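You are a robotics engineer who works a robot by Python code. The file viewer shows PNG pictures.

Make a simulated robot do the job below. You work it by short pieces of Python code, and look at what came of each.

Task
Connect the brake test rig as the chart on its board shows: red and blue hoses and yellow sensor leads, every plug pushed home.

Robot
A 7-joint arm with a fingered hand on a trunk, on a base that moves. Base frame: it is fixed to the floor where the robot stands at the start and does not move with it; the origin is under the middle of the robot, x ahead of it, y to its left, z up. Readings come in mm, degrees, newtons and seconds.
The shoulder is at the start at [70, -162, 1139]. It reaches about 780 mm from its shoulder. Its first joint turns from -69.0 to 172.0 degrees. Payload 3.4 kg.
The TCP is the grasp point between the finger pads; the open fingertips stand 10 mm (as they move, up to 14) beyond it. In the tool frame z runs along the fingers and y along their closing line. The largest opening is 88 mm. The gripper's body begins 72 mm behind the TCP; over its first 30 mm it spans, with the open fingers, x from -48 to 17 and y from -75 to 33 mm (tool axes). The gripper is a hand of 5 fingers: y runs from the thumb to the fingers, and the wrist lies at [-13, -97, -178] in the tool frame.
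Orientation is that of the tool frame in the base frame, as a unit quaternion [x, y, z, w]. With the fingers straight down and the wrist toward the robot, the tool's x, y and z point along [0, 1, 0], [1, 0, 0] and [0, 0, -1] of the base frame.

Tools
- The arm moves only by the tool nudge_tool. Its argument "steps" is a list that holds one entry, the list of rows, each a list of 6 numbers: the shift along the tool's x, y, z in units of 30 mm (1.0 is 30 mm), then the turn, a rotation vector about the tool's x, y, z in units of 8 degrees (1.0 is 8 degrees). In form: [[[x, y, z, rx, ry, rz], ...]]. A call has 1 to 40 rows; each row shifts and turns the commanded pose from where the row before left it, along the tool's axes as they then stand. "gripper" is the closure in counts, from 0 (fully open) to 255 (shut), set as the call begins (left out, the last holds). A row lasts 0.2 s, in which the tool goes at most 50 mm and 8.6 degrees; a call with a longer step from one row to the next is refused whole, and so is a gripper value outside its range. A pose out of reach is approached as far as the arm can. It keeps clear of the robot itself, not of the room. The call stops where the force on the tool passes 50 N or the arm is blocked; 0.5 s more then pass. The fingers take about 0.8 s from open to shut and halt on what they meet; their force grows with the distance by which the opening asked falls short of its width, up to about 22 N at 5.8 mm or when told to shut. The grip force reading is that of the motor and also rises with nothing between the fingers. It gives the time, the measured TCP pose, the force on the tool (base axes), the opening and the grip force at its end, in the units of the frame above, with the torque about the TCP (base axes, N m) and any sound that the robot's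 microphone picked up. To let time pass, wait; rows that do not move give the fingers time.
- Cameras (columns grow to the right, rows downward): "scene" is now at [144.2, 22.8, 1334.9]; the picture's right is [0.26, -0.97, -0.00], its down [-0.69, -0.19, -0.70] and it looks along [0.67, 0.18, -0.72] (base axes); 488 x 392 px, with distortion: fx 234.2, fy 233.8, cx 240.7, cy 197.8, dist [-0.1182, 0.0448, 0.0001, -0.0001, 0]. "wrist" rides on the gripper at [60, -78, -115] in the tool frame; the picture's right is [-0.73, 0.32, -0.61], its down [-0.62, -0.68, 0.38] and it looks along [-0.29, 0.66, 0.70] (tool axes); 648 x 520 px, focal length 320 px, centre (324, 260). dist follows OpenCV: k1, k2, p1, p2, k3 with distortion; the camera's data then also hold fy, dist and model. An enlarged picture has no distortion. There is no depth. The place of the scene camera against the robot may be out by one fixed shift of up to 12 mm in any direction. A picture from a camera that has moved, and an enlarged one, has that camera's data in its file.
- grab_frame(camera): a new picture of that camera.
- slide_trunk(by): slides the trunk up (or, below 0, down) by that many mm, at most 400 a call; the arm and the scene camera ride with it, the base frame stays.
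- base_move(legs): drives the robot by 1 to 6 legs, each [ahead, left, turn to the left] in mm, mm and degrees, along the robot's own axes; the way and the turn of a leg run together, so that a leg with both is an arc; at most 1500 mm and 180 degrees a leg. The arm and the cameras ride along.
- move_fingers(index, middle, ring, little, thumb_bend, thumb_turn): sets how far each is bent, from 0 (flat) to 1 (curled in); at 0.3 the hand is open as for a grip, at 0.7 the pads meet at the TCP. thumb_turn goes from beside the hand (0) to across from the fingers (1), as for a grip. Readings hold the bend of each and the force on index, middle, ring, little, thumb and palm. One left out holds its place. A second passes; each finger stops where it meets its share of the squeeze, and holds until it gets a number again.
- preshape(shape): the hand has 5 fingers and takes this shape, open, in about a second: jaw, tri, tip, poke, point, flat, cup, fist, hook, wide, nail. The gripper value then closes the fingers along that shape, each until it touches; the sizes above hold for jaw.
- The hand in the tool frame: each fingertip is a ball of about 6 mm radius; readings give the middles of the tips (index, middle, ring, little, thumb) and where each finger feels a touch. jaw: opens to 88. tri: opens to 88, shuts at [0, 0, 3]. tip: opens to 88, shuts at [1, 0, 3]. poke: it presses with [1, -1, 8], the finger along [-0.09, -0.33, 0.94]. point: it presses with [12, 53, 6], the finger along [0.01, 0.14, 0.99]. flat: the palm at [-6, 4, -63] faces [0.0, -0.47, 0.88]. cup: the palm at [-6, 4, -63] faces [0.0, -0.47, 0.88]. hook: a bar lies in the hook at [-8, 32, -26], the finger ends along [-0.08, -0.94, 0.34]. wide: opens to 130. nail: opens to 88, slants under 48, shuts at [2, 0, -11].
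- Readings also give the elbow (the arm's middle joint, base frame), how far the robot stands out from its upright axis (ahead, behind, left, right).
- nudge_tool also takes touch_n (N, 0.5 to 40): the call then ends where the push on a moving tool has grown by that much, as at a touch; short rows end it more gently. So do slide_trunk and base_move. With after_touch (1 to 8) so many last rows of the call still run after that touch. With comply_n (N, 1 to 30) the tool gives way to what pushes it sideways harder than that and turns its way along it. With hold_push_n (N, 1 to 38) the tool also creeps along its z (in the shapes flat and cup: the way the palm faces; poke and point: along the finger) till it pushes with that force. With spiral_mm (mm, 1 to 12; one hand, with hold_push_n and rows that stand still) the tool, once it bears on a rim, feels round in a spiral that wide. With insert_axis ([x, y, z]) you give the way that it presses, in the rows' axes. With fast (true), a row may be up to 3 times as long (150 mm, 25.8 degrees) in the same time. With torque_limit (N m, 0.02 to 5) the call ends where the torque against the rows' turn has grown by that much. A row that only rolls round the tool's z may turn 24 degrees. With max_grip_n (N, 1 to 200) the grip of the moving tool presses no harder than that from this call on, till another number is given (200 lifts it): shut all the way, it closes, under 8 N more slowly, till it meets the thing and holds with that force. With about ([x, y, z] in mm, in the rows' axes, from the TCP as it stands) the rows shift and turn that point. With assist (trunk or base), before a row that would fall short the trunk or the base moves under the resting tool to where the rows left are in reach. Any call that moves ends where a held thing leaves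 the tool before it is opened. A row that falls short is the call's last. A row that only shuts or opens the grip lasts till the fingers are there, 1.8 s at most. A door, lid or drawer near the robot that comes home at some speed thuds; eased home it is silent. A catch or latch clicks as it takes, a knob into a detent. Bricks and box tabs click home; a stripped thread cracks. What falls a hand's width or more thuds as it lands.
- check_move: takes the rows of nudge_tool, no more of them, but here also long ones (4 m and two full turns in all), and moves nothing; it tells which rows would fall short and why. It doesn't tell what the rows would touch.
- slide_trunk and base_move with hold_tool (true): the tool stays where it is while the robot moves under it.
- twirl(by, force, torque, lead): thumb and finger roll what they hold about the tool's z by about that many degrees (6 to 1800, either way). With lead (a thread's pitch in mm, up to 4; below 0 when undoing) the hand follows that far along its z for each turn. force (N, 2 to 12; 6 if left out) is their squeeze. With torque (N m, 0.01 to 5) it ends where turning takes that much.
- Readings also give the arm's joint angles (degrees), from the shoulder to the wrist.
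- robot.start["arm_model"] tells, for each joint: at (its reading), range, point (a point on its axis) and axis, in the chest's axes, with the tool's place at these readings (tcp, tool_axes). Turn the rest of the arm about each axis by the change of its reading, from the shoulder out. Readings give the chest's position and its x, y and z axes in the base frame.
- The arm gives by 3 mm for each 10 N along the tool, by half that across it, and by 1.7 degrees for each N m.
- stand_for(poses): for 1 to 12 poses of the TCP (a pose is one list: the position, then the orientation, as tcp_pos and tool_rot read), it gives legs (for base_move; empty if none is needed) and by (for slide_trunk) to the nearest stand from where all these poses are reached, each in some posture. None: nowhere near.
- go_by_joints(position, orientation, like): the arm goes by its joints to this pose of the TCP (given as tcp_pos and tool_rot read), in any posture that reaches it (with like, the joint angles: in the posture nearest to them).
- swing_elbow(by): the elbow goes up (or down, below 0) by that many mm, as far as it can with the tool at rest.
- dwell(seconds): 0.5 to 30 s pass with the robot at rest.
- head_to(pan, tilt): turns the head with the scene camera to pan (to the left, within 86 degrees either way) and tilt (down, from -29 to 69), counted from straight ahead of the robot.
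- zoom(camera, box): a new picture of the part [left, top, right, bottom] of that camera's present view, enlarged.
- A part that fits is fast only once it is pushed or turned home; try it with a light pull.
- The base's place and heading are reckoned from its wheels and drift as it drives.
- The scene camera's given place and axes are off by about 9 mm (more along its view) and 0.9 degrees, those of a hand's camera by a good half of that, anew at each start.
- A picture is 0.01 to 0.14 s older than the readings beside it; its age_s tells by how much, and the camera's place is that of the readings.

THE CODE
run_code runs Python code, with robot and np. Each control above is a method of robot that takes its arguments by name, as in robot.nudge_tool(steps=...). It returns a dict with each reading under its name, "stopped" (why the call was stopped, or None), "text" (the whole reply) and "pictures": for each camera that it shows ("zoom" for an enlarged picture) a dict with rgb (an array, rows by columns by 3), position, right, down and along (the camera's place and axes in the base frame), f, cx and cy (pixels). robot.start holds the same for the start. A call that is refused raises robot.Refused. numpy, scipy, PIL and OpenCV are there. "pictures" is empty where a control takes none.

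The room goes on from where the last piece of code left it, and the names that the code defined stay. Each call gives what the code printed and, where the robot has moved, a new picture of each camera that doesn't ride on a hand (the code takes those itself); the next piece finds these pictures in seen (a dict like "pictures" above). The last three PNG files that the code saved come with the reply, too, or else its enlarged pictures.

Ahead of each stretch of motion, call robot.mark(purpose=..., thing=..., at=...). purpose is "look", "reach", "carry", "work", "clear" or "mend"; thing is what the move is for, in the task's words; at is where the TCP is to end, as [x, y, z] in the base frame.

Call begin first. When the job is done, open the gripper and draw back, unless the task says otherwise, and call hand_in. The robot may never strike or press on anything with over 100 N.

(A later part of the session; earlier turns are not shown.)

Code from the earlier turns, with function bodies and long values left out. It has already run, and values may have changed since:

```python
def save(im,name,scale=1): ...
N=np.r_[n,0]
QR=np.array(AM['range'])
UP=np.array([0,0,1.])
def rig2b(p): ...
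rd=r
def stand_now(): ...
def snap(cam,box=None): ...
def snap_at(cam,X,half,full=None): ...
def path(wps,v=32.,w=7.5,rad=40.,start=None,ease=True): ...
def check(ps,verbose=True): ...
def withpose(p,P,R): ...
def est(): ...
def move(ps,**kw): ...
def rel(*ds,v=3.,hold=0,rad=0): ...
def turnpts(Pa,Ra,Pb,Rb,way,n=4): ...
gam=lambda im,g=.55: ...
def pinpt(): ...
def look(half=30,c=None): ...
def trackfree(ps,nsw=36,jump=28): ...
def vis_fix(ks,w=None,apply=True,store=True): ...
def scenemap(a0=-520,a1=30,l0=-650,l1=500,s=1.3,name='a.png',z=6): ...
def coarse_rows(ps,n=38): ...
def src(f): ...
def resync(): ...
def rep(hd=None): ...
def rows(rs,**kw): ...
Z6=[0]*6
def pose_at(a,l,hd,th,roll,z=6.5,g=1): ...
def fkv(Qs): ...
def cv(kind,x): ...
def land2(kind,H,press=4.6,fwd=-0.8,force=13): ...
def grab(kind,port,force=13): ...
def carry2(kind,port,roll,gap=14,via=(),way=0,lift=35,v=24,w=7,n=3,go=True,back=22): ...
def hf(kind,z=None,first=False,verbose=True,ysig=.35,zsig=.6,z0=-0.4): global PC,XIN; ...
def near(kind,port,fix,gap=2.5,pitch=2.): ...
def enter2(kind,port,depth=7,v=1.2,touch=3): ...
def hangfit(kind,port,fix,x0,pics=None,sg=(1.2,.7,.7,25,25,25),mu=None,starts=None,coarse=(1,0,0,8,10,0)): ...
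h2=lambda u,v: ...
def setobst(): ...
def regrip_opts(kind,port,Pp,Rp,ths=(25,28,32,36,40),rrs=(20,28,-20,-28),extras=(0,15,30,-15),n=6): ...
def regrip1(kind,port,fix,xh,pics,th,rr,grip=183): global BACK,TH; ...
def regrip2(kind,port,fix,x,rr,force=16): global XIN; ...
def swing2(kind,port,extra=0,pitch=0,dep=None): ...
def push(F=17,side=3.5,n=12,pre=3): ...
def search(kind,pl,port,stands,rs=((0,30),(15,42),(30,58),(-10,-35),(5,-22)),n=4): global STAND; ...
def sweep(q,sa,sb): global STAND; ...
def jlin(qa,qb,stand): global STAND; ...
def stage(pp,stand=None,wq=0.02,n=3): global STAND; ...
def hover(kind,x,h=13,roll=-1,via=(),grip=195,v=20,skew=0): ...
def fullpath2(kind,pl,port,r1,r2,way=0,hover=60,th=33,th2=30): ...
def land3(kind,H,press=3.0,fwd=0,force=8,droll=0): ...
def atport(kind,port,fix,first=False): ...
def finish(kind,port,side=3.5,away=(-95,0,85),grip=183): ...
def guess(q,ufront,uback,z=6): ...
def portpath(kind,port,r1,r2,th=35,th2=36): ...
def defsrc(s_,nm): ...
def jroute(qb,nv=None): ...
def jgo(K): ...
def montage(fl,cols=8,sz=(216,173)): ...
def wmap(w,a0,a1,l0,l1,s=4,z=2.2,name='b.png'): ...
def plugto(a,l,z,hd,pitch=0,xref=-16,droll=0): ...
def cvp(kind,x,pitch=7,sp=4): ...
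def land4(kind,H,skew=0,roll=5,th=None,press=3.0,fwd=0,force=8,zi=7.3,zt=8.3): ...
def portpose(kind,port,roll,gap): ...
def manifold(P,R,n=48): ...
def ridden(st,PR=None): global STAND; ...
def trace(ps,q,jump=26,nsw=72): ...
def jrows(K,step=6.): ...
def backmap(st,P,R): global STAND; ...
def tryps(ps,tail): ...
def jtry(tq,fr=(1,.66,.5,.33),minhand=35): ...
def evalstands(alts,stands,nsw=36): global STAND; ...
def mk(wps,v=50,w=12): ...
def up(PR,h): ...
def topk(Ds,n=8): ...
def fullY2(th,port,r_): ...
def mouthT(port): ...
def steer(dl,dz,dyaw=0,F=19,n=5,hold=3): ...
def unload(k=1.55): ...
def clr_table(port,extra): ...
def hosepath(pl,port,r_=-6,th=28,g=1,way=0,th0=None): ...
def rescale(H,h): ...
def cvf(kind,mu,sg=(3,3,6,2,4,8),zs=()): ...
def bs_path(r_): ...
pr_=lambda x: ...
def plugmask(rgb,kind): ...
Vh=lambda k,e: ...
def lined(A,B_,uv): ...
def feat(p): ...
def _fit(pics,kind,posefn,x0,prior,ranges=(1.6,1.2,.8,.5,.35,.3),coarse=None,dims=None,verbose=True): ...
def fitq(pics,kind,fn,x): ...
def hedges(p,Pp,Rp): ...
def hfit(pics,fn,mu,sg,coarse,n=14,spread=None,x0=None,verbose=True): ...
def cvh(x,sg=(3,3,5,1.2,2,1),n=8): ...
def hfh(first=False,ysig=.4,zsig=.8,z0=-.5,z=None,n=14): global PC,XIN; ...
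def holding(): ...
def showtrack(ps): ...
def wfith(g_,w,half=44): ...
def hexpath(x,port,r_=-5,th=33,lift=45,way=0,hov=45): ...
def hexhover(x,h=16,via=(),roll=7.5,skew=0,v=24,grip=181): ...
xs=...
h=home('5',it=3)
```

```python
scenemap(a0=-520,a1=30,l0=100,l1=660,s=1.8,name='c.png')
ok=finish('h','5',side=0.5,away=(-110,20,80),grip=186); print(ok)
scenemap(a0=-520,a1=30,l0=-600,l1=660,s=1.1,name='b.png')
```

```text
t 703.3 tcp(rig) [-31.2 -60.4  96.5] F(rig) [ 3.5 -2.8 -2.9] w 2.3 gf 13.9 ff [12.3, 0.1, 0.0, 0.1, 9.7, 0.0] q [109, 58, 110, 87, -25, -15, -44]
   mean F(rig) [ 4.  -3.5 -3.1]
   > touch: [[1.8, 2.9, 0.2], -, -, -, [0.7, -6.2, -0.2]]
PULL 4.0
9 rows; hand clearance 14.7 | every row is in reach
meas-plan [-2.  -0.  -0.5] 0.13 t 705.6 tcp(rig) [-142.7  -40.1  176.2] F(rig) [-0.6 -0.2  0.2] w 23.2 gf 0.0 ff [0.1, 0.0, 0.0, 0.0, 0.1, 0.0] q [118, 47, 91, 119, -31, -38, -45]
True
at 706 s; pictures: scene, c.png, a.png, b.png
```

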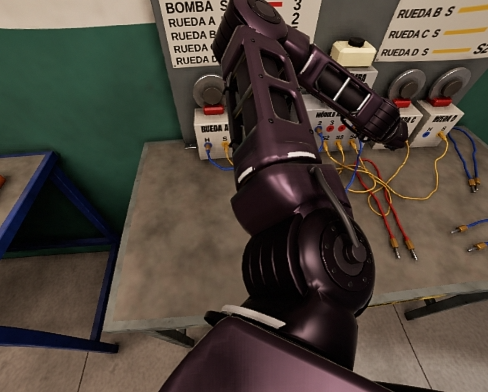

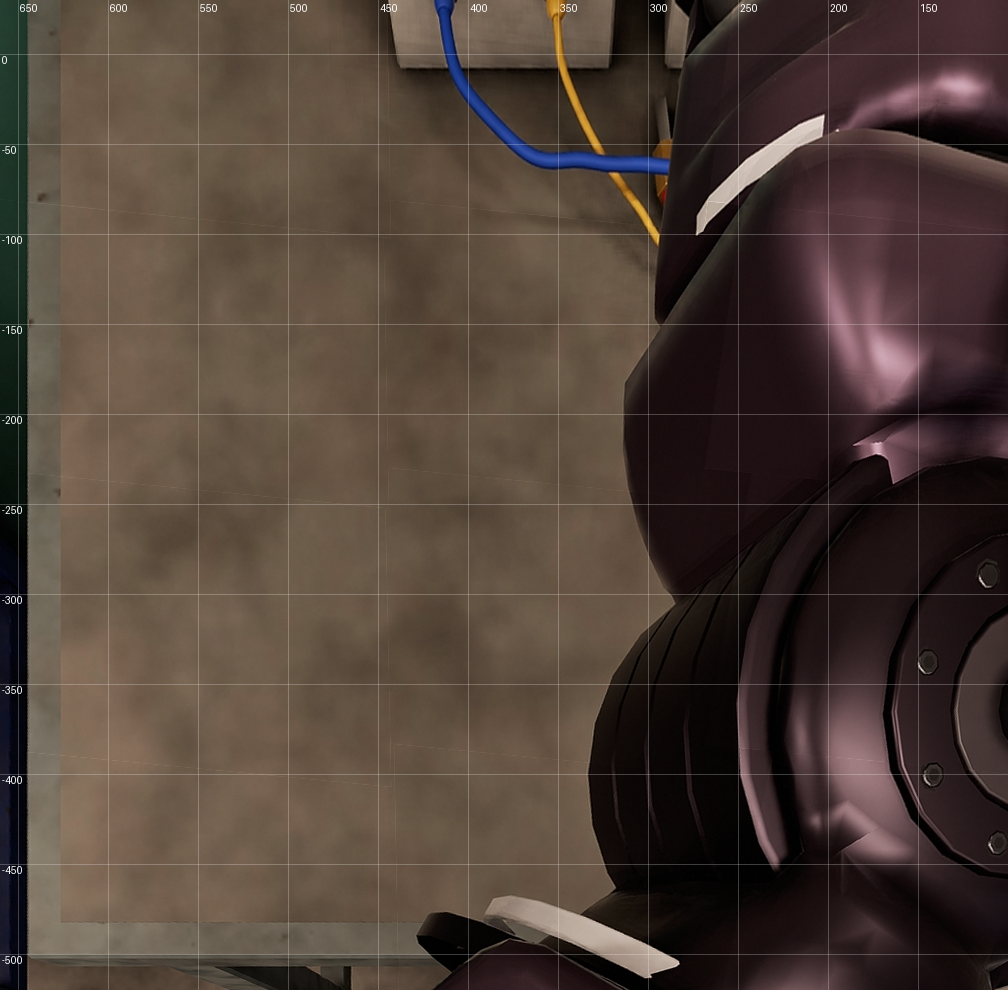

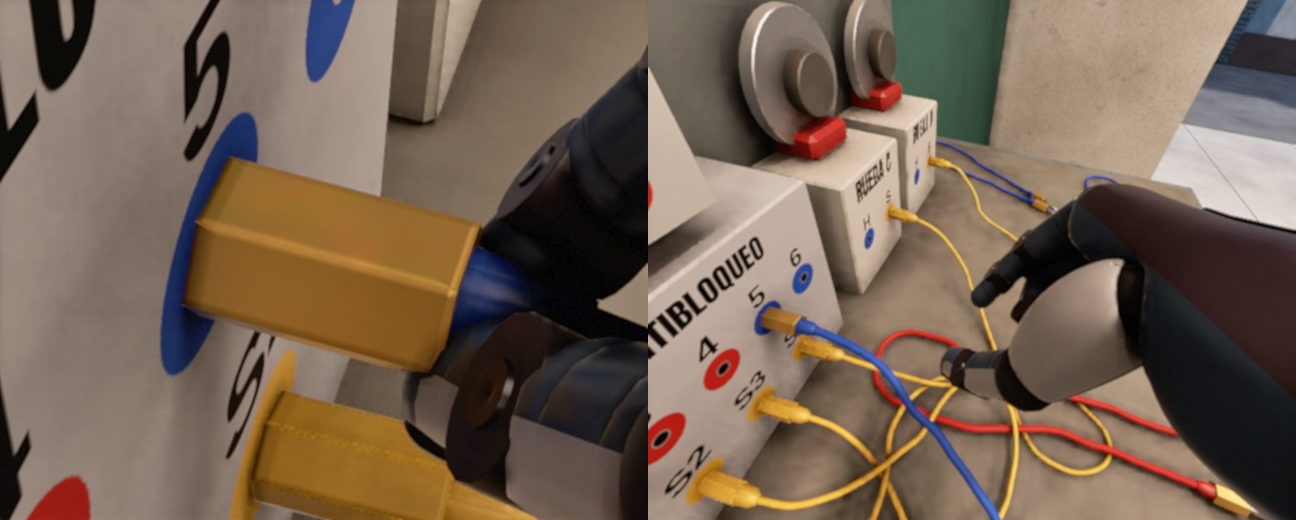

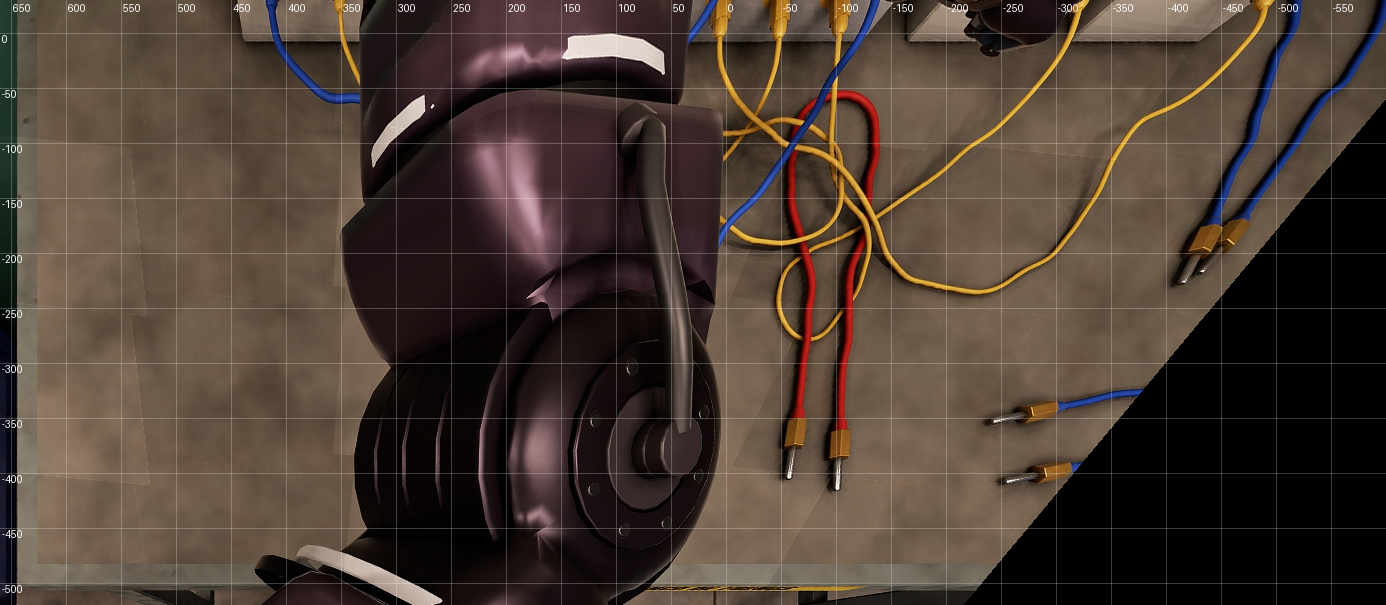

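```python
A=pose_at(-340,320,-85,22,0,130); mid=pose_at(-230,120,-45,28,0,190)
ps=path([mid,A],start=est(),v=30,rad=60)
B=pose_at(-375,280,-90,15,0,8); C_=pose_at(-460,580,-100,15,0,8)
full=ps+mk([A,B,C_],v=40)[1:]; showtrack(full); check(coarse_rows(full,36))
if check(ps):
    robot.mark(purpose='reach',thing='bend of the red hose that lies under the blue ones',at=B[0].tolist())
    move(ps); w=withpose(snap('wrist'),*est()); save(gam(w['rgb'],.8),'a.png'); wmap(w,-520,-100,-20,420,s=2)
```

```text
margin -8 [[137, 44, 89, 121, -15, -28, -69], [119, 2, 114, 134, 24, 40, -45], [96, -1, 131, 133, 69, 59, -47], [107, -31, 154, 104, 77, 73, 18]]
28 rows; hand clearance 11.9 | would fall short: row 25, 26, 27, 28 (row 25: joint 2, 3 at its end (1 is at the shoulder); short by 22.0 mm and 1.0 degrees; another posture of the arm reaches the last pose; with assist the robot looks for a place from which the rows are in reach)
16 rows; hand clearance 117.9 | every row is in reach
meas-plan [ 0.3 -0.4  2.2] 0.34 t 710.0 tcp(rig) [-340.7  321.4  134.2] F(rig) [-0.1 -0.3 -0.8] w 23.2 gf 0.0 ff [0.0, 0.0, 0.0, 0.0, 0.0, 0.1] q [133, 6, 142, 132, 19, 51, 3]
at 710 s; pictures: scene, a.png, b.png
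```

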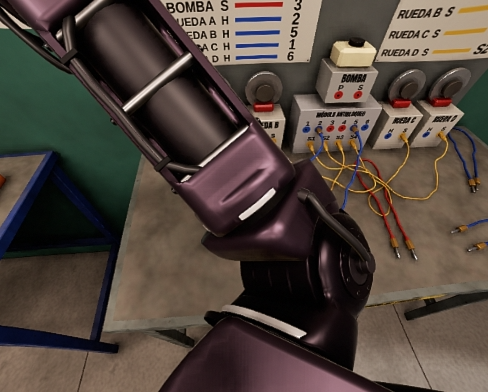

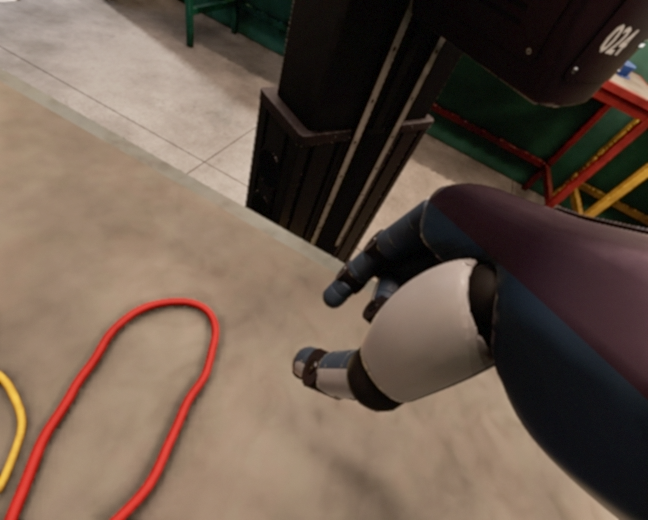

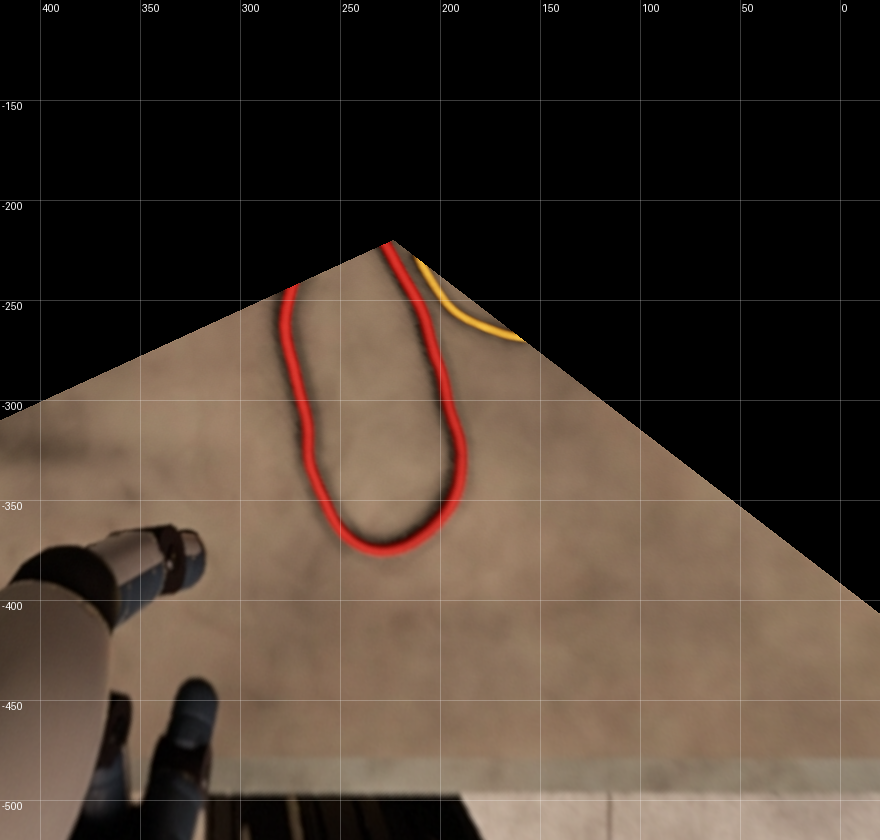

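```python
out=[]
for end in [(-470,560),(-470,520),(-440,580)]:
  for hd0,hd1 in [(-90,-90),(-80,-60),(-70,-40),(-90,-120),(-60,-20),(-90,-150)]:
    for th in (-10,5,20):
        B=pose_at(-375,228,hd0,th,0,8); M_=pose_at(-445,330,(2*hd0+hd1)/3,th,0,8); C_=pose_at(*end,hd1,th,0,8)
        pp=mk([up(B,50),B,M_,C_,up(C_,50)],v=45)
        try: b,qs=trackfree(pp,36)
        except Exception as e: b,qs=-99,None
        out.append((b,end,hd0,hd1,th,None if qs is None else (qs[0].round().astype(int).tolist(),qs[-1].round().astype(int).tolist())))
out.sort(key=lambda t:-t[0])
for o in out[:14]: print(round(o[0]),*o[1:])
print(QR)
```

```text
5 (-470, 560) -90 -120 20 ([-20, 122, -45, 139, 123, -42, -111], [71, 52, -90, 118, 108, -57, -29])
5 (-470, 560) -90 -150 20 ([-20, 122, -45, 139, 123, -42, -111], [37, 56, -53, 131, 79, -61, 7])
5 (-470, 520) -90 -120 20 ([-20, 122, -45, 139, 123, -42, -111], [54, 57, -72, 126, 101, -65, -25])
5 (-470, 520) -90 -150 20 ([-20, 122, -45, 139, 123, -42, -111], [17, 55, -32, 138, 77, -70, 4])
5 (-440, 580) -90 -150 20 ([-20, 122, -45, 139, 123, -42, -111], [41, 56, -54, 123, 85, -61, 0])
1 (-470, 520) -90 -90 20 ([-20, 122, -45, 139, 123, -42, -111], [91, 43, -116, 117, 125, -59, -59])
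1 (-470, 560) -90 -90 20 ([-20, 122, -45, 139, 123, -42, -111], [98, 34, -124, 107, 136, -56, -68])
1 (-440, 580) -90 -90 20 ([-20, 122, -45, 139, 123, -42, -111], [98, 33, -125, 99, 140, -62, -75])
-2 (-440, 580) -90 -120 20 ([-20, 122, -45, 139, 123, -42, -111], [85, 50, -106, 110, 121, -52, -42])
-10 (-440, 580) -80 -60 20 ([-24, 122, -39, 141, 114, -45, -107], [105, 16, -137, 94, 147, -70, -101])
-12 (-470, 560) -80 -60 20 ([91, 109, -123, 141, 100, -93, -92], [100, 21, -127, 102, 137, -69, -88])
-12 (-470, 520) -80 -60 20 ([91, 109, -123, 141, 100, -93, -92], [102, 25, -130, 112, 135, -64, -85])
-99 (-470, 560) -90 -90 -10 None
-99 (-470, 560) -90 -90 5 None
[[ -66.  170.]
 [ -23.  147.]
 [-147.  147.]
 [   2.  144.]
 [-164.  164.]
 [ -81.   81.]
 [-172.  172.]]
at 710 s; pictures: none, as the robot has not moved
```

```python
sn=stand_now(); stands=[(sn[0],sn[1],sn[2],z) for z in (340,420,500,565)]
alts=[]
for hd0,hd1 in [(-90,-90),(-80,-60),(-90,-120),(-60,-20),(-30,0)]:
    for th in (5,20,32):
        B=pose_at(-375,228,hd0,th,0,8); M_=pose_at(-445,330,(2*hd0+hd1)/3,th,0,8); C_=pose_at(-470,560,hd1,th,0,8)
        alts.append(((hd0,hd1,th),mk([up(B,50),B,M_,C_,up(C_,50)],v=45)))
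D0=evalstands(alts,stands)
D1=evalstands([('P',hosepath((-250,360,-46),'P',r_=-4,th=32))],stands); D2=evalstands([('4',hosepath((-250,360,-46),'4',r_=-5,th=32))],stands)
topk([D0,D1,D2]);
```

```text
(np.float64(-684.1218941417752), np.float64(312.5757929779933), np.float64(59.89662357980975), 565) [(42, (-90, -120, 5)), (8, 'P'), (8, '4')]
       [ 17  79 -92 102 -72  35  55] [ 40  42 -90  94 -97  35 130]
       [ 68 -12 139  78  38  47  -3] [  43   29  112   82  134   39 -142]
       [ 68 -12 139  78  38  47  -3] [  15   33  111   47  126   27 -103]
(np.float64(-684.1218941417752), np.float64(312.5757929779933), np.float64(59.89662357980975), 500) [(30, (-90, -120, 20)), (7, 'P'), (7, '4')]
       [  38   83 -105  114   98  -52  -99] [  59   42 -103   95  109  -42  -51]
       [ 79 -15 140  93  39  45  -9] [  46   30  104   91  133   50 -144]
       [ 79 -15 140  93  39  45  -9] [  29   34  116   66  136   33 -133]
(np.float64(-684.1218941417752), np.float64(312.5757929779933), np.float64(59.89662357980975), 420) [(14, (-90, -90, 5)), (6, 'P'), (6, '4')]
       [  39  104 -102  129  104  -47 -116] [  70   44 -103  110  104  -54  -65]
       [ 92 -17 140 107  36  44 -15] [129  48 108  97  13 -11 -97]
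       [ 92 -17 140 107  36  44 -15] [  40   36  112   80  137   43 -147]
(np.float64(-684.1218941417752), np.float64(312.5757929779933), np.float64(59.89662357980975), 340) [(6, (-90, -120, 20)), (3, 'P'), (4, '4')]
       [ -21  122  -45  138  122  -42 -111] [ 70  52 -90 118 107 -57 -29]
       [106 -19 139 116  28  47 -16] [109  38  92  99 -73 -28   4]
       [106 -19 139 116  28  47 -16] [128  58 109  89  11 -13 -98]
at 710 s; pictures: none, as the robot has not moved
```

```python
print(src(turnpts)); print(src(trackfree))
import time
sn=tuple(np.round(stand_now()))
stands=[sn]+[(-684,l,h,z) for l in (313,150,0) for h in (30,45,60,75) for z in (340,450,560)]
def alts_(pl,ports,ways=(0,),th=32): return [((p,wy),hosepath(pl,p,r_=-5,th=th,way=wy)) for p in ports for wy in ways]
t0=time.time()
DR1P=evalstands(alts_((-300,110,54),['P']),stands); DR14=evalstands(alts_((-300,110,54),['4']),stands); print(time.time()-t0)
topk([DR1P,DR14],5);
DR2S=evalstands(alts_((-364,-64,173),['S'],(1,-1)),stands); DR23=evalstands(alts_((-375,-103,180),['3'],(1,-1)),stands); print(time.time()-t0)
topk([DR2S,DR23],5); print([(round(D[sn][0]),D[sn][1]) for D in (DR1P,DR14,DR2S,DR23)])
```

```text
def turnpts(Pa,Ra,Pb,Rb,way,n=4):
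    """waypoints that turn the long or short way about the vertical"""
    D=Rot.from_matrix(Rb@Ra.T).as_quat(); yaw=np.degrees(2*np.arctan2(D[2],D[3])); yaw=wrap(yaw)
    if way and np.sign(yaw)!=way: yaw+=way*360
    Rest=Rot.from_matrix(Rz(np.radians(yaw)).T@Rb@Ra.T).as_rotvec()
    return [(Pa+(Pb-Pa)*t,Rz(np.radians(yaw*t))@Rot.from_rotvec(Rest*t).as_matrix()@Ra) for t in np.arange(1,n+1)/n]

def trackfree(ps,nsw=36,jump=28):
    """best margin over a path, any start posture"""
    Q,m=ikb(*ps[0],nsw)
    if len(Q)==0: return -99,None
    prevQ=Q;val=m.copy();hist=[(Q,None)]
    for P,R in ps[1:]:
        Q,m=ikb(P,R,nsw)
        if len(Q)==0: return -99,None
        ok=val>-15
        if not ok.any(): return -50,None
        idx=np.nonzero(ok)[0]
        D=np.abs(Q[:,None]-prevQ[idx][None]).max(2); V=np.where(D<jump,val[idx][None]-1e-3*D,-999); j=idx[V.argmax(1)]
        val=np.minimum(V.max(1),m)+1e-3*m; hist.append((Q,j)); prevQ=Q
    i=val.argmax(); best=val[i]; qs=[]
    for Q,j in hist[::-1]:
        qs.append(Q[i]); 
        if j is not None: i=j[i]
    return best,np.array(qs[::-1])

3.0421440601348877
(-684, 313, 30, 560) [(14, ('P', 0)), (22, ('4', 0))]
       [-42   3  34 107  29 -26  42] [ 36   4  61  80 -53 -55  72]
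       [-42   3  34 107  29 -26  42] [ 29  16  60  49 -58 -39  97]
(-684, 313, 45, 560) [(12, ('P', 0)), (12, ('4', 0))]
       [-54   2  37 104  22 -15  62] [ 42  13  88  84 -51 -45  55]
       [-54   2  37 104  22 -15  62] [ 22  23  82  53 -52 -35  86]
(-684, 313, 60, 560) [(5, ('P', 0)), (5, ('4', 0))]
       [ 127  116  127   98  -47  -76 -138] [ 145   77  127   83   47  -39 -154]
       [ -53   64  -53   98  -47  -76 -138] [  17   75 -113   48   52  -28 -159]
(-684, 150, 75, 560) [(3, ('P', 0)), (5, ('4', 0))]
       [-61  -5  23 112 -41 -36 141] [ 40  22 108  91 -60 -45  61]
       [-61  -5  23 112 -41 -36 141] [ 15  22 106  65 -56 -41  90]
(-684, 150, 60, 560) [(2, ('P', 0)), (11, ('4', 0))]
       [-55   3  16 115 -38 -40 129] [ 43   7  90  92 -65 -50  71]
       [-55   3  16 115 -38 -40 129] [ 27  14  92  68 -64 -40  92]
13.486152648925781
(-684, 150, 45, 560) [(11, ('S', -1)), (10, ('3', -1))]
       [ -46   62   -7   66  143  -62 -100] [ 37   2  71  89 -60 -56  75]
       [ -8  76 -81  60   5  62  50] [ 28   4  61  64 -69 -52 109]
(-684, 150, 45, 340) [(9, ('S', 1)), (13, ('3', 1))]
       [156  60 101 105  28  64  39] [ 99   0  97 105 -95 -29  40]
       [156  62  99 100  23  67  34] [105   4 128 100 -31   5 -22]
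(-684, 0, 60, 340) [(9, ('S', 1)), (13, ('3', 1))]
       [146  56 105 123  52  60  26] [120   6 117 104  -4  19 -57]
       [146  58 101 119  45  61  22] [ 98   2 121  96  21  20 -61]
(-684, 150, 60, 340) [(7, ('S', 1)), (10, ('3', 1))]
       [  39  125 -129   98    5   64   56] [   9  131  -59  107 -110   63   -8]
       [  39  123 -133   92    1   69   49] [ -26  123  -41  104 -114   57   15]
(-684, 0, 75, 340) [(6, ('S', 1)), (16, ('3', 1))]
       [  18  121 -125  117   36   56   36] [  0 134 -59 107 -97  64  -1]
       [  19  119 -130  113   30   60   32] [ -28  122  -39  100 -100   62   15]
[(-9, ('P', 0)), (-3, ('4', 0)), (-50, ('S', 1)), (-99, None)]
at 710 s; pictures: none, as the robot has not moved
```

```python
stands=[(-684,l,h,z) for l in (190,140,90,40,-10) for h in (37,45,52,60,68) for z in (300,350,410)]
t0=time.time()
alts=[]
for hd0,hd1 in [(-90,-90),(-70,-45),(-45,-10)]:
    for th in (8,28):
        B=pose_at(-375,228,hd0,th,0,8); M_=pose_at(-445,330,(2*hd0+hd1)/3,th,0,8); C_=pose_at(-470,570,hd1,th,0,8)
        alts.append(((hd0,hd1,th),mk([up(B,50),B,M_,C_,up(C_,50)],v=45)))
D0=evalstands(alts,stands)
D1=evalstands(alts_((-260,360,-46),['P']),stands); D2=evalstands(alts_((-260,360,-46),['4']),stands)
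D3=evalstands(alts_((-364,-64,173),['S'],(1,)),stands); D4=evalstands(alts_((-375,-103,180),['3'],(1,)),stands); print(time.time()-t0)
topk([D0,D1,D2],4); print(); topk([D3,D4],4); print(); topk([D0,D1,D2,D3,D4],4);
```

```text
30.741023063659668
(-684, 140, 68, 410) [(19, (-90, -90, 8)), (8, ('P', 0)), (8, ('4', 0))]
       [ 17  87 -58 126 -75  59  93] [  84   21 -120   64  -36   60   90]
       [ 92 -15 139  79  30  72   5] [ 119   31  115  107   75   -5 -140]
       [ 92 -15 139  79  30  72   5] [  49   22  104   96  122   45 -131]
(-684, 190, 68, 410) [(15, (-90, -90, 8)), (7, ('P', 0)), (7, ('4', 0))]
       [ -29  103  -28  129  114  -40 -101] [  81   31 -112   82  129  -56  -79]
       [ 93 -16 139  92  32  62  -2] [ 125   39  111  106   47   -9 -120]
       [ 93 -16 139  92  32  62  -2] [  42   27  107   93  130   48 -135]
(-684, 140, 68, 350) [(12, (-90, -90, 8)), (6, ('P', 0)), (6, ('4', 0))]
       [-11 100 -26 132 -63  56  91] [  92   23 -120   72  -35   62   95]
       [101 -17 139  86  26  74   2] [  82   21   87  108   99   47 -142]
       [101 -17 139  86  26  74   2] [  58   24  100  102  119   48 -140]
(-684, 190, 68, 300) [(4, (-90, -90, 8)), (4, ('P', 0)), (4, ('4', 0))]
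       [ 58 109 -84 140 118 -71 -89] [  96   35 -113   92  135  -61  -72]
       [111 -19 138 103  24  68  -5] [104  28  85 106 -89 -34  27]
       [111 -19 138 103  24  68  -5] [123  45 106 103  -2  -9 -72]

(-684, 40, 60, 350) [(12, ('S', 1)), (14, ('3', 1))]
       [143  61 101 117  51  65  22] [118  10 114 107  10  12 -72]
       [143  63  97 113  45  67  19] [ 95   5 119  99  38  15 -78]
(-684, 90, 60, 410) [(14, ('S', 1)), (11, ('3', 1))]
       [134  75 107 102  51  68  21] [  77   10   93  106  102   41 -137]
       [132  77 105  97  45  69  18] [  64    3  101   96   97   35 -112]
(-684, -10, 68, 350) [(11, ('S', 1)), (13, ('3', 1))]
       [143  63  97 120  57  67  19] [116  13 110 106  13  16 -72]
       [143  65  94 117  51  68  15] [ 93   9 117  97  39  20 -75]
(-684, 140, 52, 350) [(11, ('S', 1)), (13, ('3', 1))]
       [157  65  91 103  35  67  31] [102   8 100 107 -92 -24  34]
       [  25  118 -114   98    2   63   52] [ -41  124  -18  102 -113   64   13]

(-684, 140, 68, 350) [(12, (-90, -90, 8)), (6, ('P', 0)), (6, ('4', 0)), (4, ('S', 1)), (5, ('3', 1))]
       [-11 100 -26 132 -63  56  91] [  92   23 -120   72  -35   62   95]
       [101 -17 139  86  26  74   2] [  82   21   87  108   99   47 -142]
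       [101 -17 139  86  26  74   2] [  58   24  100  102  119   48 -140]
       [  62  139 -137   94  -14   67   70] [  24  131  -75  106 -114   65   -9]
       [  62  137 -141   88  -16   73   62] [ -20  121  -57  103 -115   51   19]
(-684, 140, 60, 350) [(12, (-90, -90, 8)), (1, ('P', 0)), (1, ('4', 0)), (9, ('S', 1)), (12, ('3', 1))]
       [  75   82 -102  130  -69   69  100] [  92   10 -123   62  -29   65   90]
       [102 -22 145  79  22  77   8] [ 102   10   99  108 -100  -24   45]
       [102 -22 145  79  22  77   8] [ 80  18 107 103 -67 -27  29]
       [  39  124 -129   99    5   62   56] [   8  129  -58  107 -111   64   -6]
       [  40  122 -133   94    1   67   50] [ -30  122  -37  103 -114   58   16]
(-684, 140, 68, 410) [(19, (-90, -90, 8)), (8, ('P', 0)), (8, ('4', 0)), (1, ('S', 1)), (2, ('3', 1))]
       [ 17  87 -58 126 -75  59  93] [  84   21 -120   64  -36   60   90]
       [ 92 -15 139  79  30  72   5] [ 119   31  115  107   75   -5 -140]
       [ 92 -15 139  79  30  72   5] [  49   22  104   96  122   45 -131]
       [  80  141 -142   87  -28   68   79] [   7  125  -75  105 -117   54    6]
       [  80  140 -144   81  -30   74   71] [ -39  115  -44   97 -117   49   26]
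(-684, 190, 60, 350) [(10, (-90, -90, 8)), (0, ('P', 0)), (0, ('4', 0)), (7, ('S', 1)), (3, ('3', 1))]
       [ 46  92 -77 135 109 -69 -86] [  92   21 -117   81  139  -59  -80]
       [105 -23 145  93  23  67   2] [ 99  17  96 107 -85 -28  29]
       [105 -23 145  93  23  67   2] [ 98  33 117 101 -34 -13 -24]
       [  57  130 -135   88  -10   71   64] [  21  128  -69  105 -116   63  -12]
       [  51  123 -142   81   -3   75   49] [ -24  121  -49  102 -118   52   17]
at 710 s; pictures: none, as the robot has not moved
```

```python
print(rd['fingertips'])
for hd,th in [((-85,-85,-100,-120),20),((-90,-100,-120,-140),20),((-80,-70,-80,-100),15),((-90,-100,-120,-140),30)]:
    W_=[pose_at(-350,229,hd[0],th,0,7),pose_at(-462,205,hd[1],th,0,7),pose_at(-468,20,hd[2],th,0,7),pose_at(-468,-160,hd[3],th,0,7)]
    pp=path([up(W_[0],40)]+W_+[up(W_[-1],60)],start=est(),v=40,w=10,ease=False,rad=0); print(hd,th); check(pp); showtrack(pp)
stands=[(a,l,h,z) for a in (-684,-740) for l in (313,230,150) for h in (10,20,30,45) for z in (480,565)]
DR1P=evalstands(alts_((-321,153,60),['P']),stands); DR14=evalstands(alts_((-321,153,60),['4']),stands); topk([DR1P,DR14],6);
```

```text
[[-0.3, 17.6, 4.5], [-7.4, -5.1, -39.5], [-20.6, -5.8, -46.2], [-30.6, -6.9, -52.1], [-0.9, -18.6, 2.8]]
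(-85, -85, -100, -120) 20
18 rows; hand clearance 10.7 | would fall short: row 7 (row 7: joint 3, 4 at its end (1 is at the shoulder); short by 23.0 mm and 0.0 degrees; another posture of the arm reaches the last pose; with assist the robot looks for a place from which the rows are in reach)
margin -99 None
(-90, -100, -120, -140) 20
18 rows; hand clearance 10.7 | every row is in reach
margin -99 None
(-80, -70, -80, -100) 15
18 rows; hand clearance 10.9 | would fall short: row 6, 7 (row 6: joint 3, 4 at its end (1 is at the shoulder); short by 4.0 mm and 0.0 degrees; another posture of the arm reaches the last pose; with assist the robot looks for a place from which the rows are in reach)
margin -99 None
(-90, -100, -120, -140) 30
18 rows; hand clearance 10.1 | every row is in reach
margin 2 [[112, -5, 127, 133, 44, 58, -26], [86, 11, 145, 142, 86, 43, -54], [102, 79, 120, 107, 35, 37, -33], [93, 101, 114, 66, 30, 74, -27]]
(-740, 230, 45, 565) [(15, ('P', 0)), (22, ('4', 0))]
       [-44   7  21 110 -11 -29  90] [ 49  11  83  70 -75 -43  78]
       [-44   7  21 110 -11 -29  90] [ 26  31  48  32 -55 -45 120]
(-684, 313, 30, 565) [(15, ('P', 0)), (19, ('4', 0))]
       [-47   7  23 109  15 -22  57] [ 36   4  61  80 -54 -54  73]
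       [-47   7  23 109  15 -22  57] [ 29  17  59  47 -59 -38  99]
(-684, 313, 45, 565) [(12, ('P', 0)), (12, ('4', 0))]
       [-54   0  32 107  20 -14  58] [ 41  13  89  84 -51 -45  55]
       [-54   0  32 107  20 -14  58] [ 22  24  82  51 -53 -34  88]
(-684, 313, 20, 565) [(11, ('P', 0)), (27, ('4', 0))]
       [-37  52 -24 110 -39 -40 145] [ 38  -1  49  74 -58 -55  80]
       [-37  52 -24 110 -39 -40 145] [ 33  15  38  39 -59 -42 111]
(-740, 313, 45, 480) [(9, ('P', 0)), (16, ('4', 0))]
       [-50   0  46 122  32 -37  50] [ 71  21 100  77 -75 -32  45]
       [-50   0  46 122  32 -37  50] [ 45  30  98  52 -71 -31  69]
(-740, 313, 30, 480) [(8, ('P', 0)), (20, ('4', 0))]
       [-41   9  33 124  24 -44  52] [ 58   6  72  72 -70 -49  65]
       [-41   9  33 124  24 -44  52] [ 47  19  72  47 -71 -38  85]
at 710 s; pictures: scene
```

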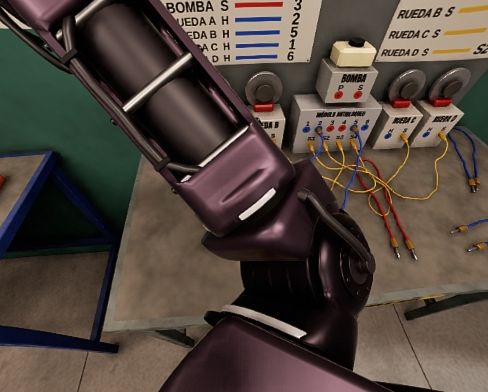

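```python
defsrc('''def evalfam(alts,stands,fam,nsw=48):
    """like evalstands, but the start posture must satisfy fam(q)"""
    global STAND
    out={}
    try:
        for st in stands:
            STAND=st; best=(-99,None,None)
            for k,ps in alts:
                Q,val=options(ps,nsw)
                if len(Q)==0: continue
                ok=np.array([fam(q) for q in Q])
                if not ok.any(): continue
                i=np.argmax(np.where(ok,val,-1e4))
                if val[i]>best[0]: best=(val[i],k,np.array([Q[i],Q[i]]))
            out[st]=best
    finally: STAND=None
    return out''','evalfam')
famA=lambda q:q[0]>70 and q[2]>60
stands=[(a,l,h,z) for a in (-684,-720) for l in (140,90,40) for h in (45,52,60,68) for z in (350,400,450)]
alts=[]
for hd,th in [((-90,-100,-120,-140),28),((-70,-80,-110,-140),28),((-60,-70,-90,-110),25),((-110,-120,-135,-160),20)]:
    W_=[pose_at(-350,229,hd[0],th,0,7),pose_at(-455,195,hd[1],th,0,7),pose_at(-468,20,hd[2],th,0,7),pose_at(-468,-160,hd[3],th,0,7)]
    alts.append(((hd,th),mk([up(W_[0],40)]+W_+[up(W_[-1],60)],v=45)))
t0=time.time(); D0=evalfam(alts,stands,famA)
D3=evalfam(alts_((-364,-64,173),['S'],(1,)),stands,famA); D4=evalfam(alts_((-375,-103,180),['3'],(1,)),stands,famA); print(time.time()-t0)
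topk([D0,D3,D4],6);
```

```text
73.21814036369324
(-720, 140, 52, 350) [(5, ((-110, -120, -135, -160), 20)), (4, ('S', 1)), (8, ('3', 1))]
       [106  -7 141 108  58  74   4] [106  -7 141 108  58  74   4]
       [137  64 104  96  43  77  30] [137  64 104  96  43  77  30]
       [161  68  90  91  26  73  35] [161  68  90  91  26  73  35]
(-720, 40, 68, 350) [(3, ((-110, -120, -135, -160), 20)), (6, ('S', 1)), (6, ('3', 1))]
       [106   4 139 102  60  77  13] [106   4 139 102  60  77  13]
       [156  67  84 106  49  72  28] [156  67  84 106  49  72  28]
       [156  70  80 102  43  74  23] [156  70  80 102  43  74  23]
(-720, 90, 60, 350) [(3, ((-90, -100, -120, -140), 28)), (5, ('S', 1)), (7, ('3', 1))]
       [104  -9 143  99  45  74  12] [104  -9 143  99  45  74  12]
       [153  66  91 102  43  72  31] [153  66  91 102  43  72  31]
       [153  69  88  97  38  74  26] [153  69  88  97  38  74  26]
(-684, 90, 60, 350) [(3, ((-110, -120, -135, -160), 20)), (13, ('S', 1)), (11, ('3', 1))]
       [106  -8 141 113  64  74   5] [106  -8 141 113  64  74   5]
       [156  66  86 109  43  68  25] [156  66  86 109  43  68  25]
       [156  68  82 104  38  70  20] [156  68  82 104  38  70  20]
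(-684, 40, 68, 350) [(2, ((-90, -100, -120, -140), 28)), (11, ('S', 1)), (10, ('3', 1))]
       [104  -8 143 101  50  76  14] [104  -8 143 101  50  76  14]
       [158  67  81 113  50  69  21] [158  67  81 113  50  69  21]
       [158  70  76 109  44  70  17] [158  70  76 109  44  70  17]
(-684, 140, 52, 350) [(2, ((-110, -120, -135, -160), 20)), (11, ('S', 1)), (10, ('3', 1))]
       [104 -15 139 115  66  76  -2] [104 -15 139 115  66  76  -2]
       [153  65  93 103  37  69  29] [153  65  93 103  37  69  29]
       [152  67  90  98  32  71  25] [152  67  90  98  32  71  25]
at 710 s; pictures: none, as the robot has not moved
```

```python
A=pose_at(-348,229,-92,28,0,9.0); B=pose_at(-440,208,-102,28,0,9.0); C_=pose_at(-458,165,-108,28,0,9.0)
ps=path([up(A,35),A],start=est(),v=24,rad=15); ps2=path([B,C_],start=A,v=12,rad=20)
print(check(ps+ps2[1:])); showtrack(ps+ps2[1:])
if check(ps+ps2[1:],False):
    move(ps,gripper=243); rep(-90); w=withpose(snap('wrist'),*est()); save(gam(w['rgb'],.8),'a.png')
```

```text
23 rows; hand clearance 12.2 | every row is in reach
True
margin 4 [[117, -7, 127, 132, 40, 61, -23], [85, 2, 127, 126, 67, 61, -40], [85, 8, 136, 137, 78, 53, -49], [73, 16, 136, 139, 88, 60, -63]]
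meas-plan [-1.2  1.3 -1.2] 0.31 t 712.2 tcp(rig) [-349.4  232.1    9.8] F(rig) [0.6 0.3 4. ] w 4.4 gf 0.1 ff [0.0, 0.0, 0.0, 0.0, 3.5, 0.1] q [107, 27, 147, 125, 27, 31, -3]
   > touch: [-, -, -, -, [-4.4, -10.4, 9.0]]
  tip 0 [0.7 6.7 2.3] z 8.71 touch(along,left,up) None f 0.0
  tip 4 [ 0.9 -8.4  1.9] z 9.100000000000001 touch(along,left,up) [-1.3  2.  -8.8] f 3.5
at 712 s; pictures: scene, a.png
```

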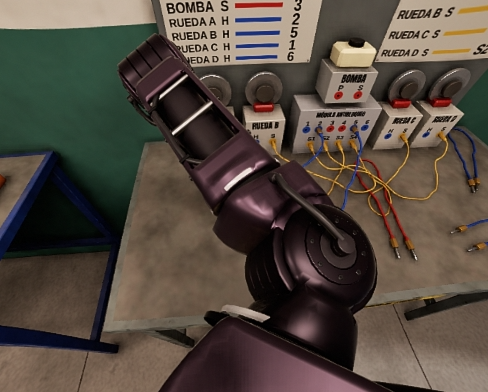

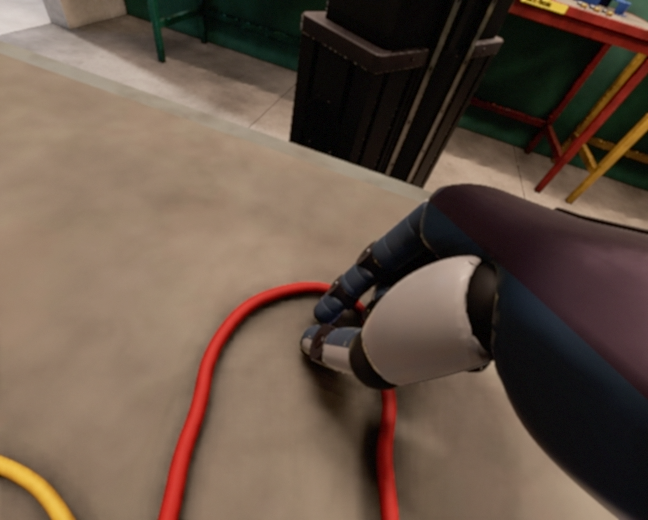

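```python
A=pose_at(-352,229,-92,28,6,10.6); B=pose_at(-440,208,-102,28,6,10.8); C_=pose_at(-458,165,-108,28,6,10.8)
robot.mark(purpose='work',thing='draw the red hose out from under the blue hoses',at=pose_at(-465,-160,-140,28,6,10.8)[0].tolist())
ps2=[est(),A]+path([B,C_],start=A,v=8,rad=20)[1:]
if check(ps2):
    move(ps2,touch_n=7); rep(-100); w=withpose(snap('wrist'),*est()); save(gam(w['rgb'],.8),'a.png')
```

```text
20 rows; hand clearance 11.2 | every row is in reach
STOPPED: stopped in row 14: the force on the tool changed by as much as was asked; the commanded pose now lies on the row's line, as far along as the tool got
meas-plan [22.  43.5  0.3] 6.2 t 716.7 tcp(rig) [-436.6  210.3   12.3] F(rig) [ 0.  -1.4  4. ] w 5.1 gf 0.0 ff [0.0, 0.0, 0.1, 0.1, 0.0, 0.0] q [95, 22, 147, 143, 90, 30, -58]
  tip 0 [1.1 9.7 3.5] z 9.98 touch(along,left,up) None f 0.0
  tip 4 [-0.4 -9.2  1.9] z 12.67 touch(along,left,up) None f 0.0
at 717 s; pictures: scene, a.png
```

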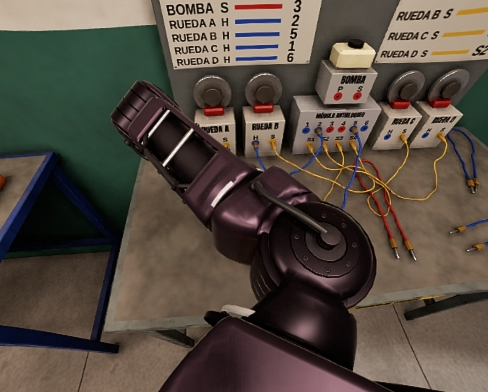

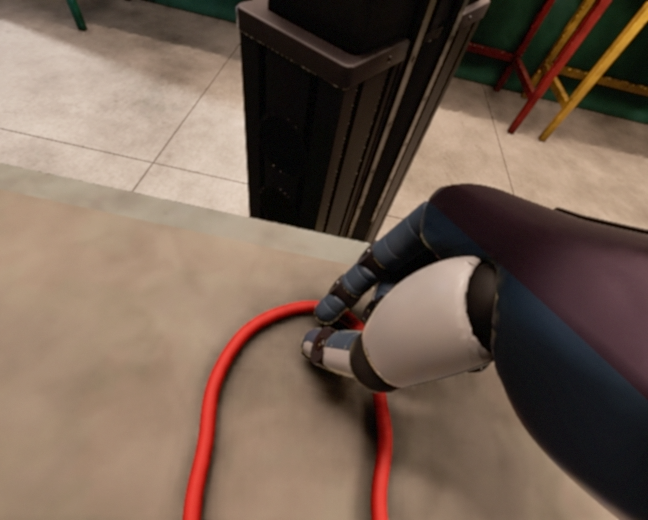

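```python
w,z=look(35,pinpt()); s=snap('scene'); z2=snap_at('scene',rig2b([-130,280,20]),130,s)
save(np.hstack([gam(z['rgb'],.55)]),'a.png'); save(gam(z2['rgb'],.7),'b.png'); print(rd['text']); wmap(w,-520,-300,100,320,s=3,name='c.png')
```

```text
time_s: 716.7
tcp_pos: [239.8, 290.9, 893.3]
tool_rot: [0.698, -0.672, 0.212, 0.128]
ft_force: [0.4, -1.3, 4.0]
wrist_torque: [0.0, 0.04, 0.0]
width: 5.1
grasp_force: 0.0
shape: tip
bend: [0.66, 0.93, 0.95, 0.96, 0.67, 1.0]
finger forces: [0.0, 0.0, 0.1, 0.1, 0.0, 0.0]
fingertips: [[1.1, 9.7, 3.5], [-6.7, -2.8, -39.9], [-20.6, -5.8, -46.2], [-31.1, -6.6, -51.5], [-0.4, -9.2, 1.9]]
joint angles: [94.8, 21.5, 146.8, 142.7, 90.5, 30.5, -57.7]
elbow: [341.5, 591.0, 1222.5]
joints allow a turn about the tool's z of: [10.0, -70.0]
trunk travel left (down, up): [-709.0, 231.0]
robot x, y, heading: [-26.1, 323.2, 75.4]
stands out: [426.0, 261.0, 261.0, 373.0]
chest position: [-26.9, 322.5, 1221.9]
chest axes: [[0.2542, 0.9672, -0.0002], [-0.9672, 0.2542, 0.0015], [0.0015, -0.0002, 1.0]]
head pan, tilt: [-64.9, 52.1]
stopped in row 14: the force on the tool changed by as much as was asked; the commanded pose now lies on the row's line, as far along as the tool got
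at 717 s; pictures: a.png, b.png, c.png
```

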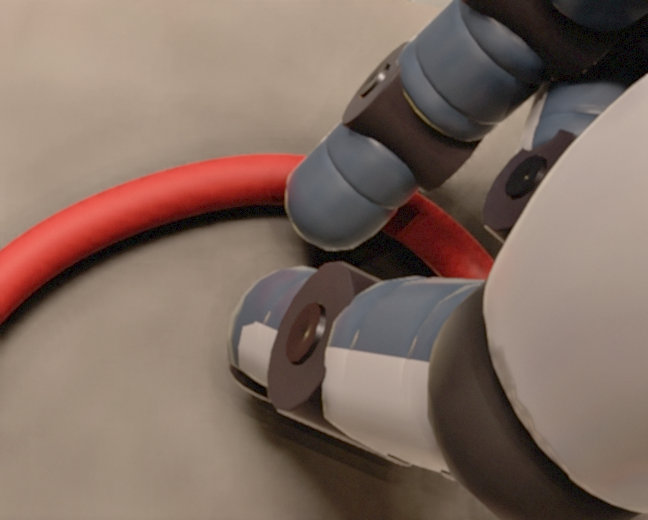

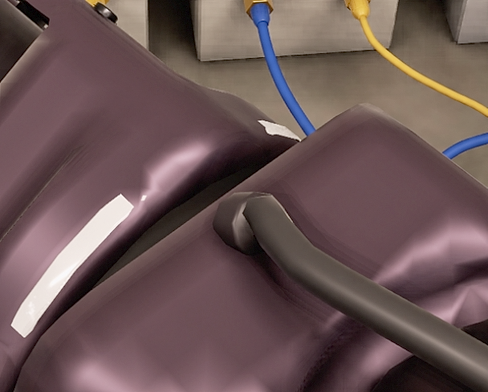

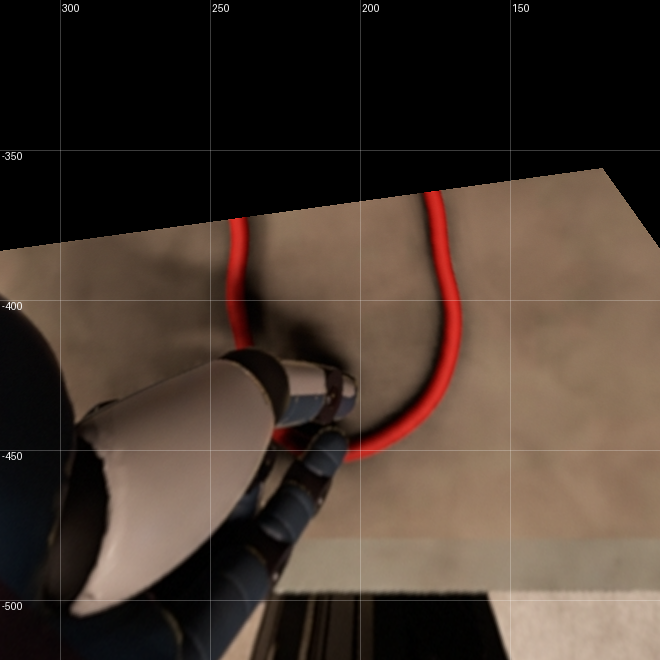

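```python
resync()
A0=pose_at(-432,208,-104,28,4,10.2); A=pose_at(-434,195,-114,28,4,9.8); B=pose_at(-448,160,-126,28,4,9.8); C_=pose_at(-456,120,-130,28,4,9.8)
ps2=path([A0,A,B,C_],start=est(),v=9,w=4,rad=8)
if check(ps2):
    move(ps2,touch_n=7); rep(-130); w=withpose(snap('wrist'),*est()); save(gam(w['rgb'],.8),'a.png')
```

```text
14 rows; hand clearance 11.7 | every row is in reach
STOPPED: stopped in row 10: the force on the tool changed by as much as was asked; the commanded pose now lies on the row's line, as far along as the tool got
meas-plan [ 7.4 38.1 -0.4] 3.15 t 720.0 tcp(rig) [-448.2  160.6   10.6] F(rig) [-0.2 -1.9  4.1] w 4.3 gf 0.0 ff [0.0, 0.0, 0.1, 0.0, 0.0, 0.0] q [89, 41, 137, 134, 76, 46, -47]
  tip 0 [1.5 7.4 4.1] z 8.49 touch(along,left,up) None f 0.0
  tip 4 [-0.4 -9.2  1.9] z 10.680000000000001 touch(along,left,up) None f 0.0
at 720 s; pictures: scene, a.png
```

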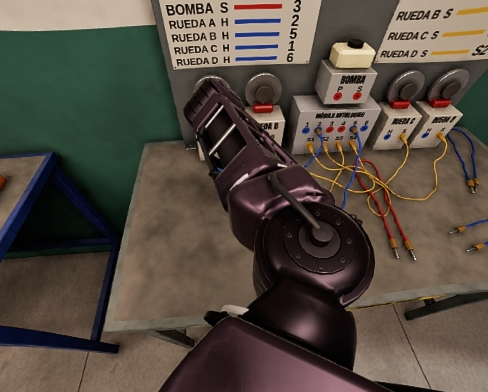

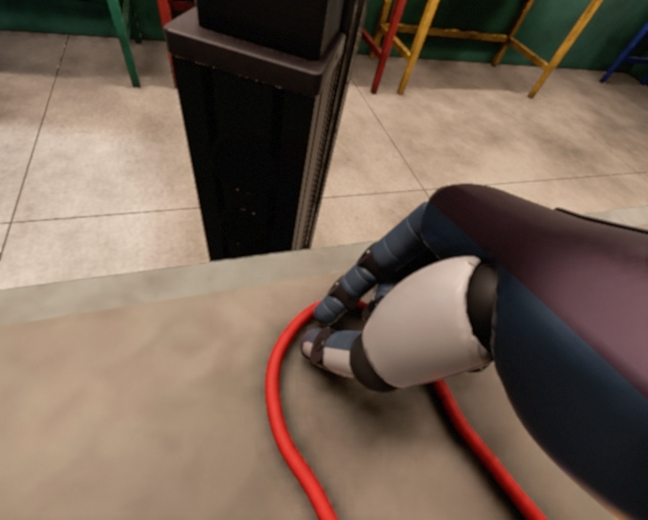

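```python
defsrc('''def thumbat(a,l,z,hd,th,roll,tt=(-0.5,-21.,3.)):
    R=RIGR@gripR(hd,1,th,roll); return rig2b([a,l,z+TZ])-R@np.array(tt),R''','thumbat')
resync(); P,R=est()
A=thumbat(-436,160,20,-118,28,0); B=thumbat(-436,158,10.0,-114,28,-5)
ps=[(P,R),(P+UP*5+N*2,R),(P+UP*10+N*2,R)]; ps=ps+path([A,B],start=ps[-1],v=6,w=4,rad=3)[1:]
if check(ps):
    move(ps,gripper=178); rep(-114); w=withpose(snap('wrist'),*est()); save(gam(w['rgb'],.8),'a.png'); wmap(w,-520,-300,60,320,s=3)
```

```text
9 rows; hand clearance 11.4 | every row is in reach
meas-plan [ 0.4  0.8 -2.1] 0.48 t 722.1 tcp(rig) [-454.8  168.    12. ] F(rig) [-0.1  0.   0.9] w 27.5 gf 0.1 ff [0.0, 0.0, 0.0, 0.1, 0.1, 0.0] q [87, 35, 141, 134, 69, 43, -48]
  tip 0 [-0.6 20.4  3.1] z 11.83 touch(along,left,up) None f 0.0
  tip 4 [ -0.1 -18.9   2.7] z 9.17 touch(along,left,up) None f 0.1
at 722 s; pictures: scene, a.png, b.png
```

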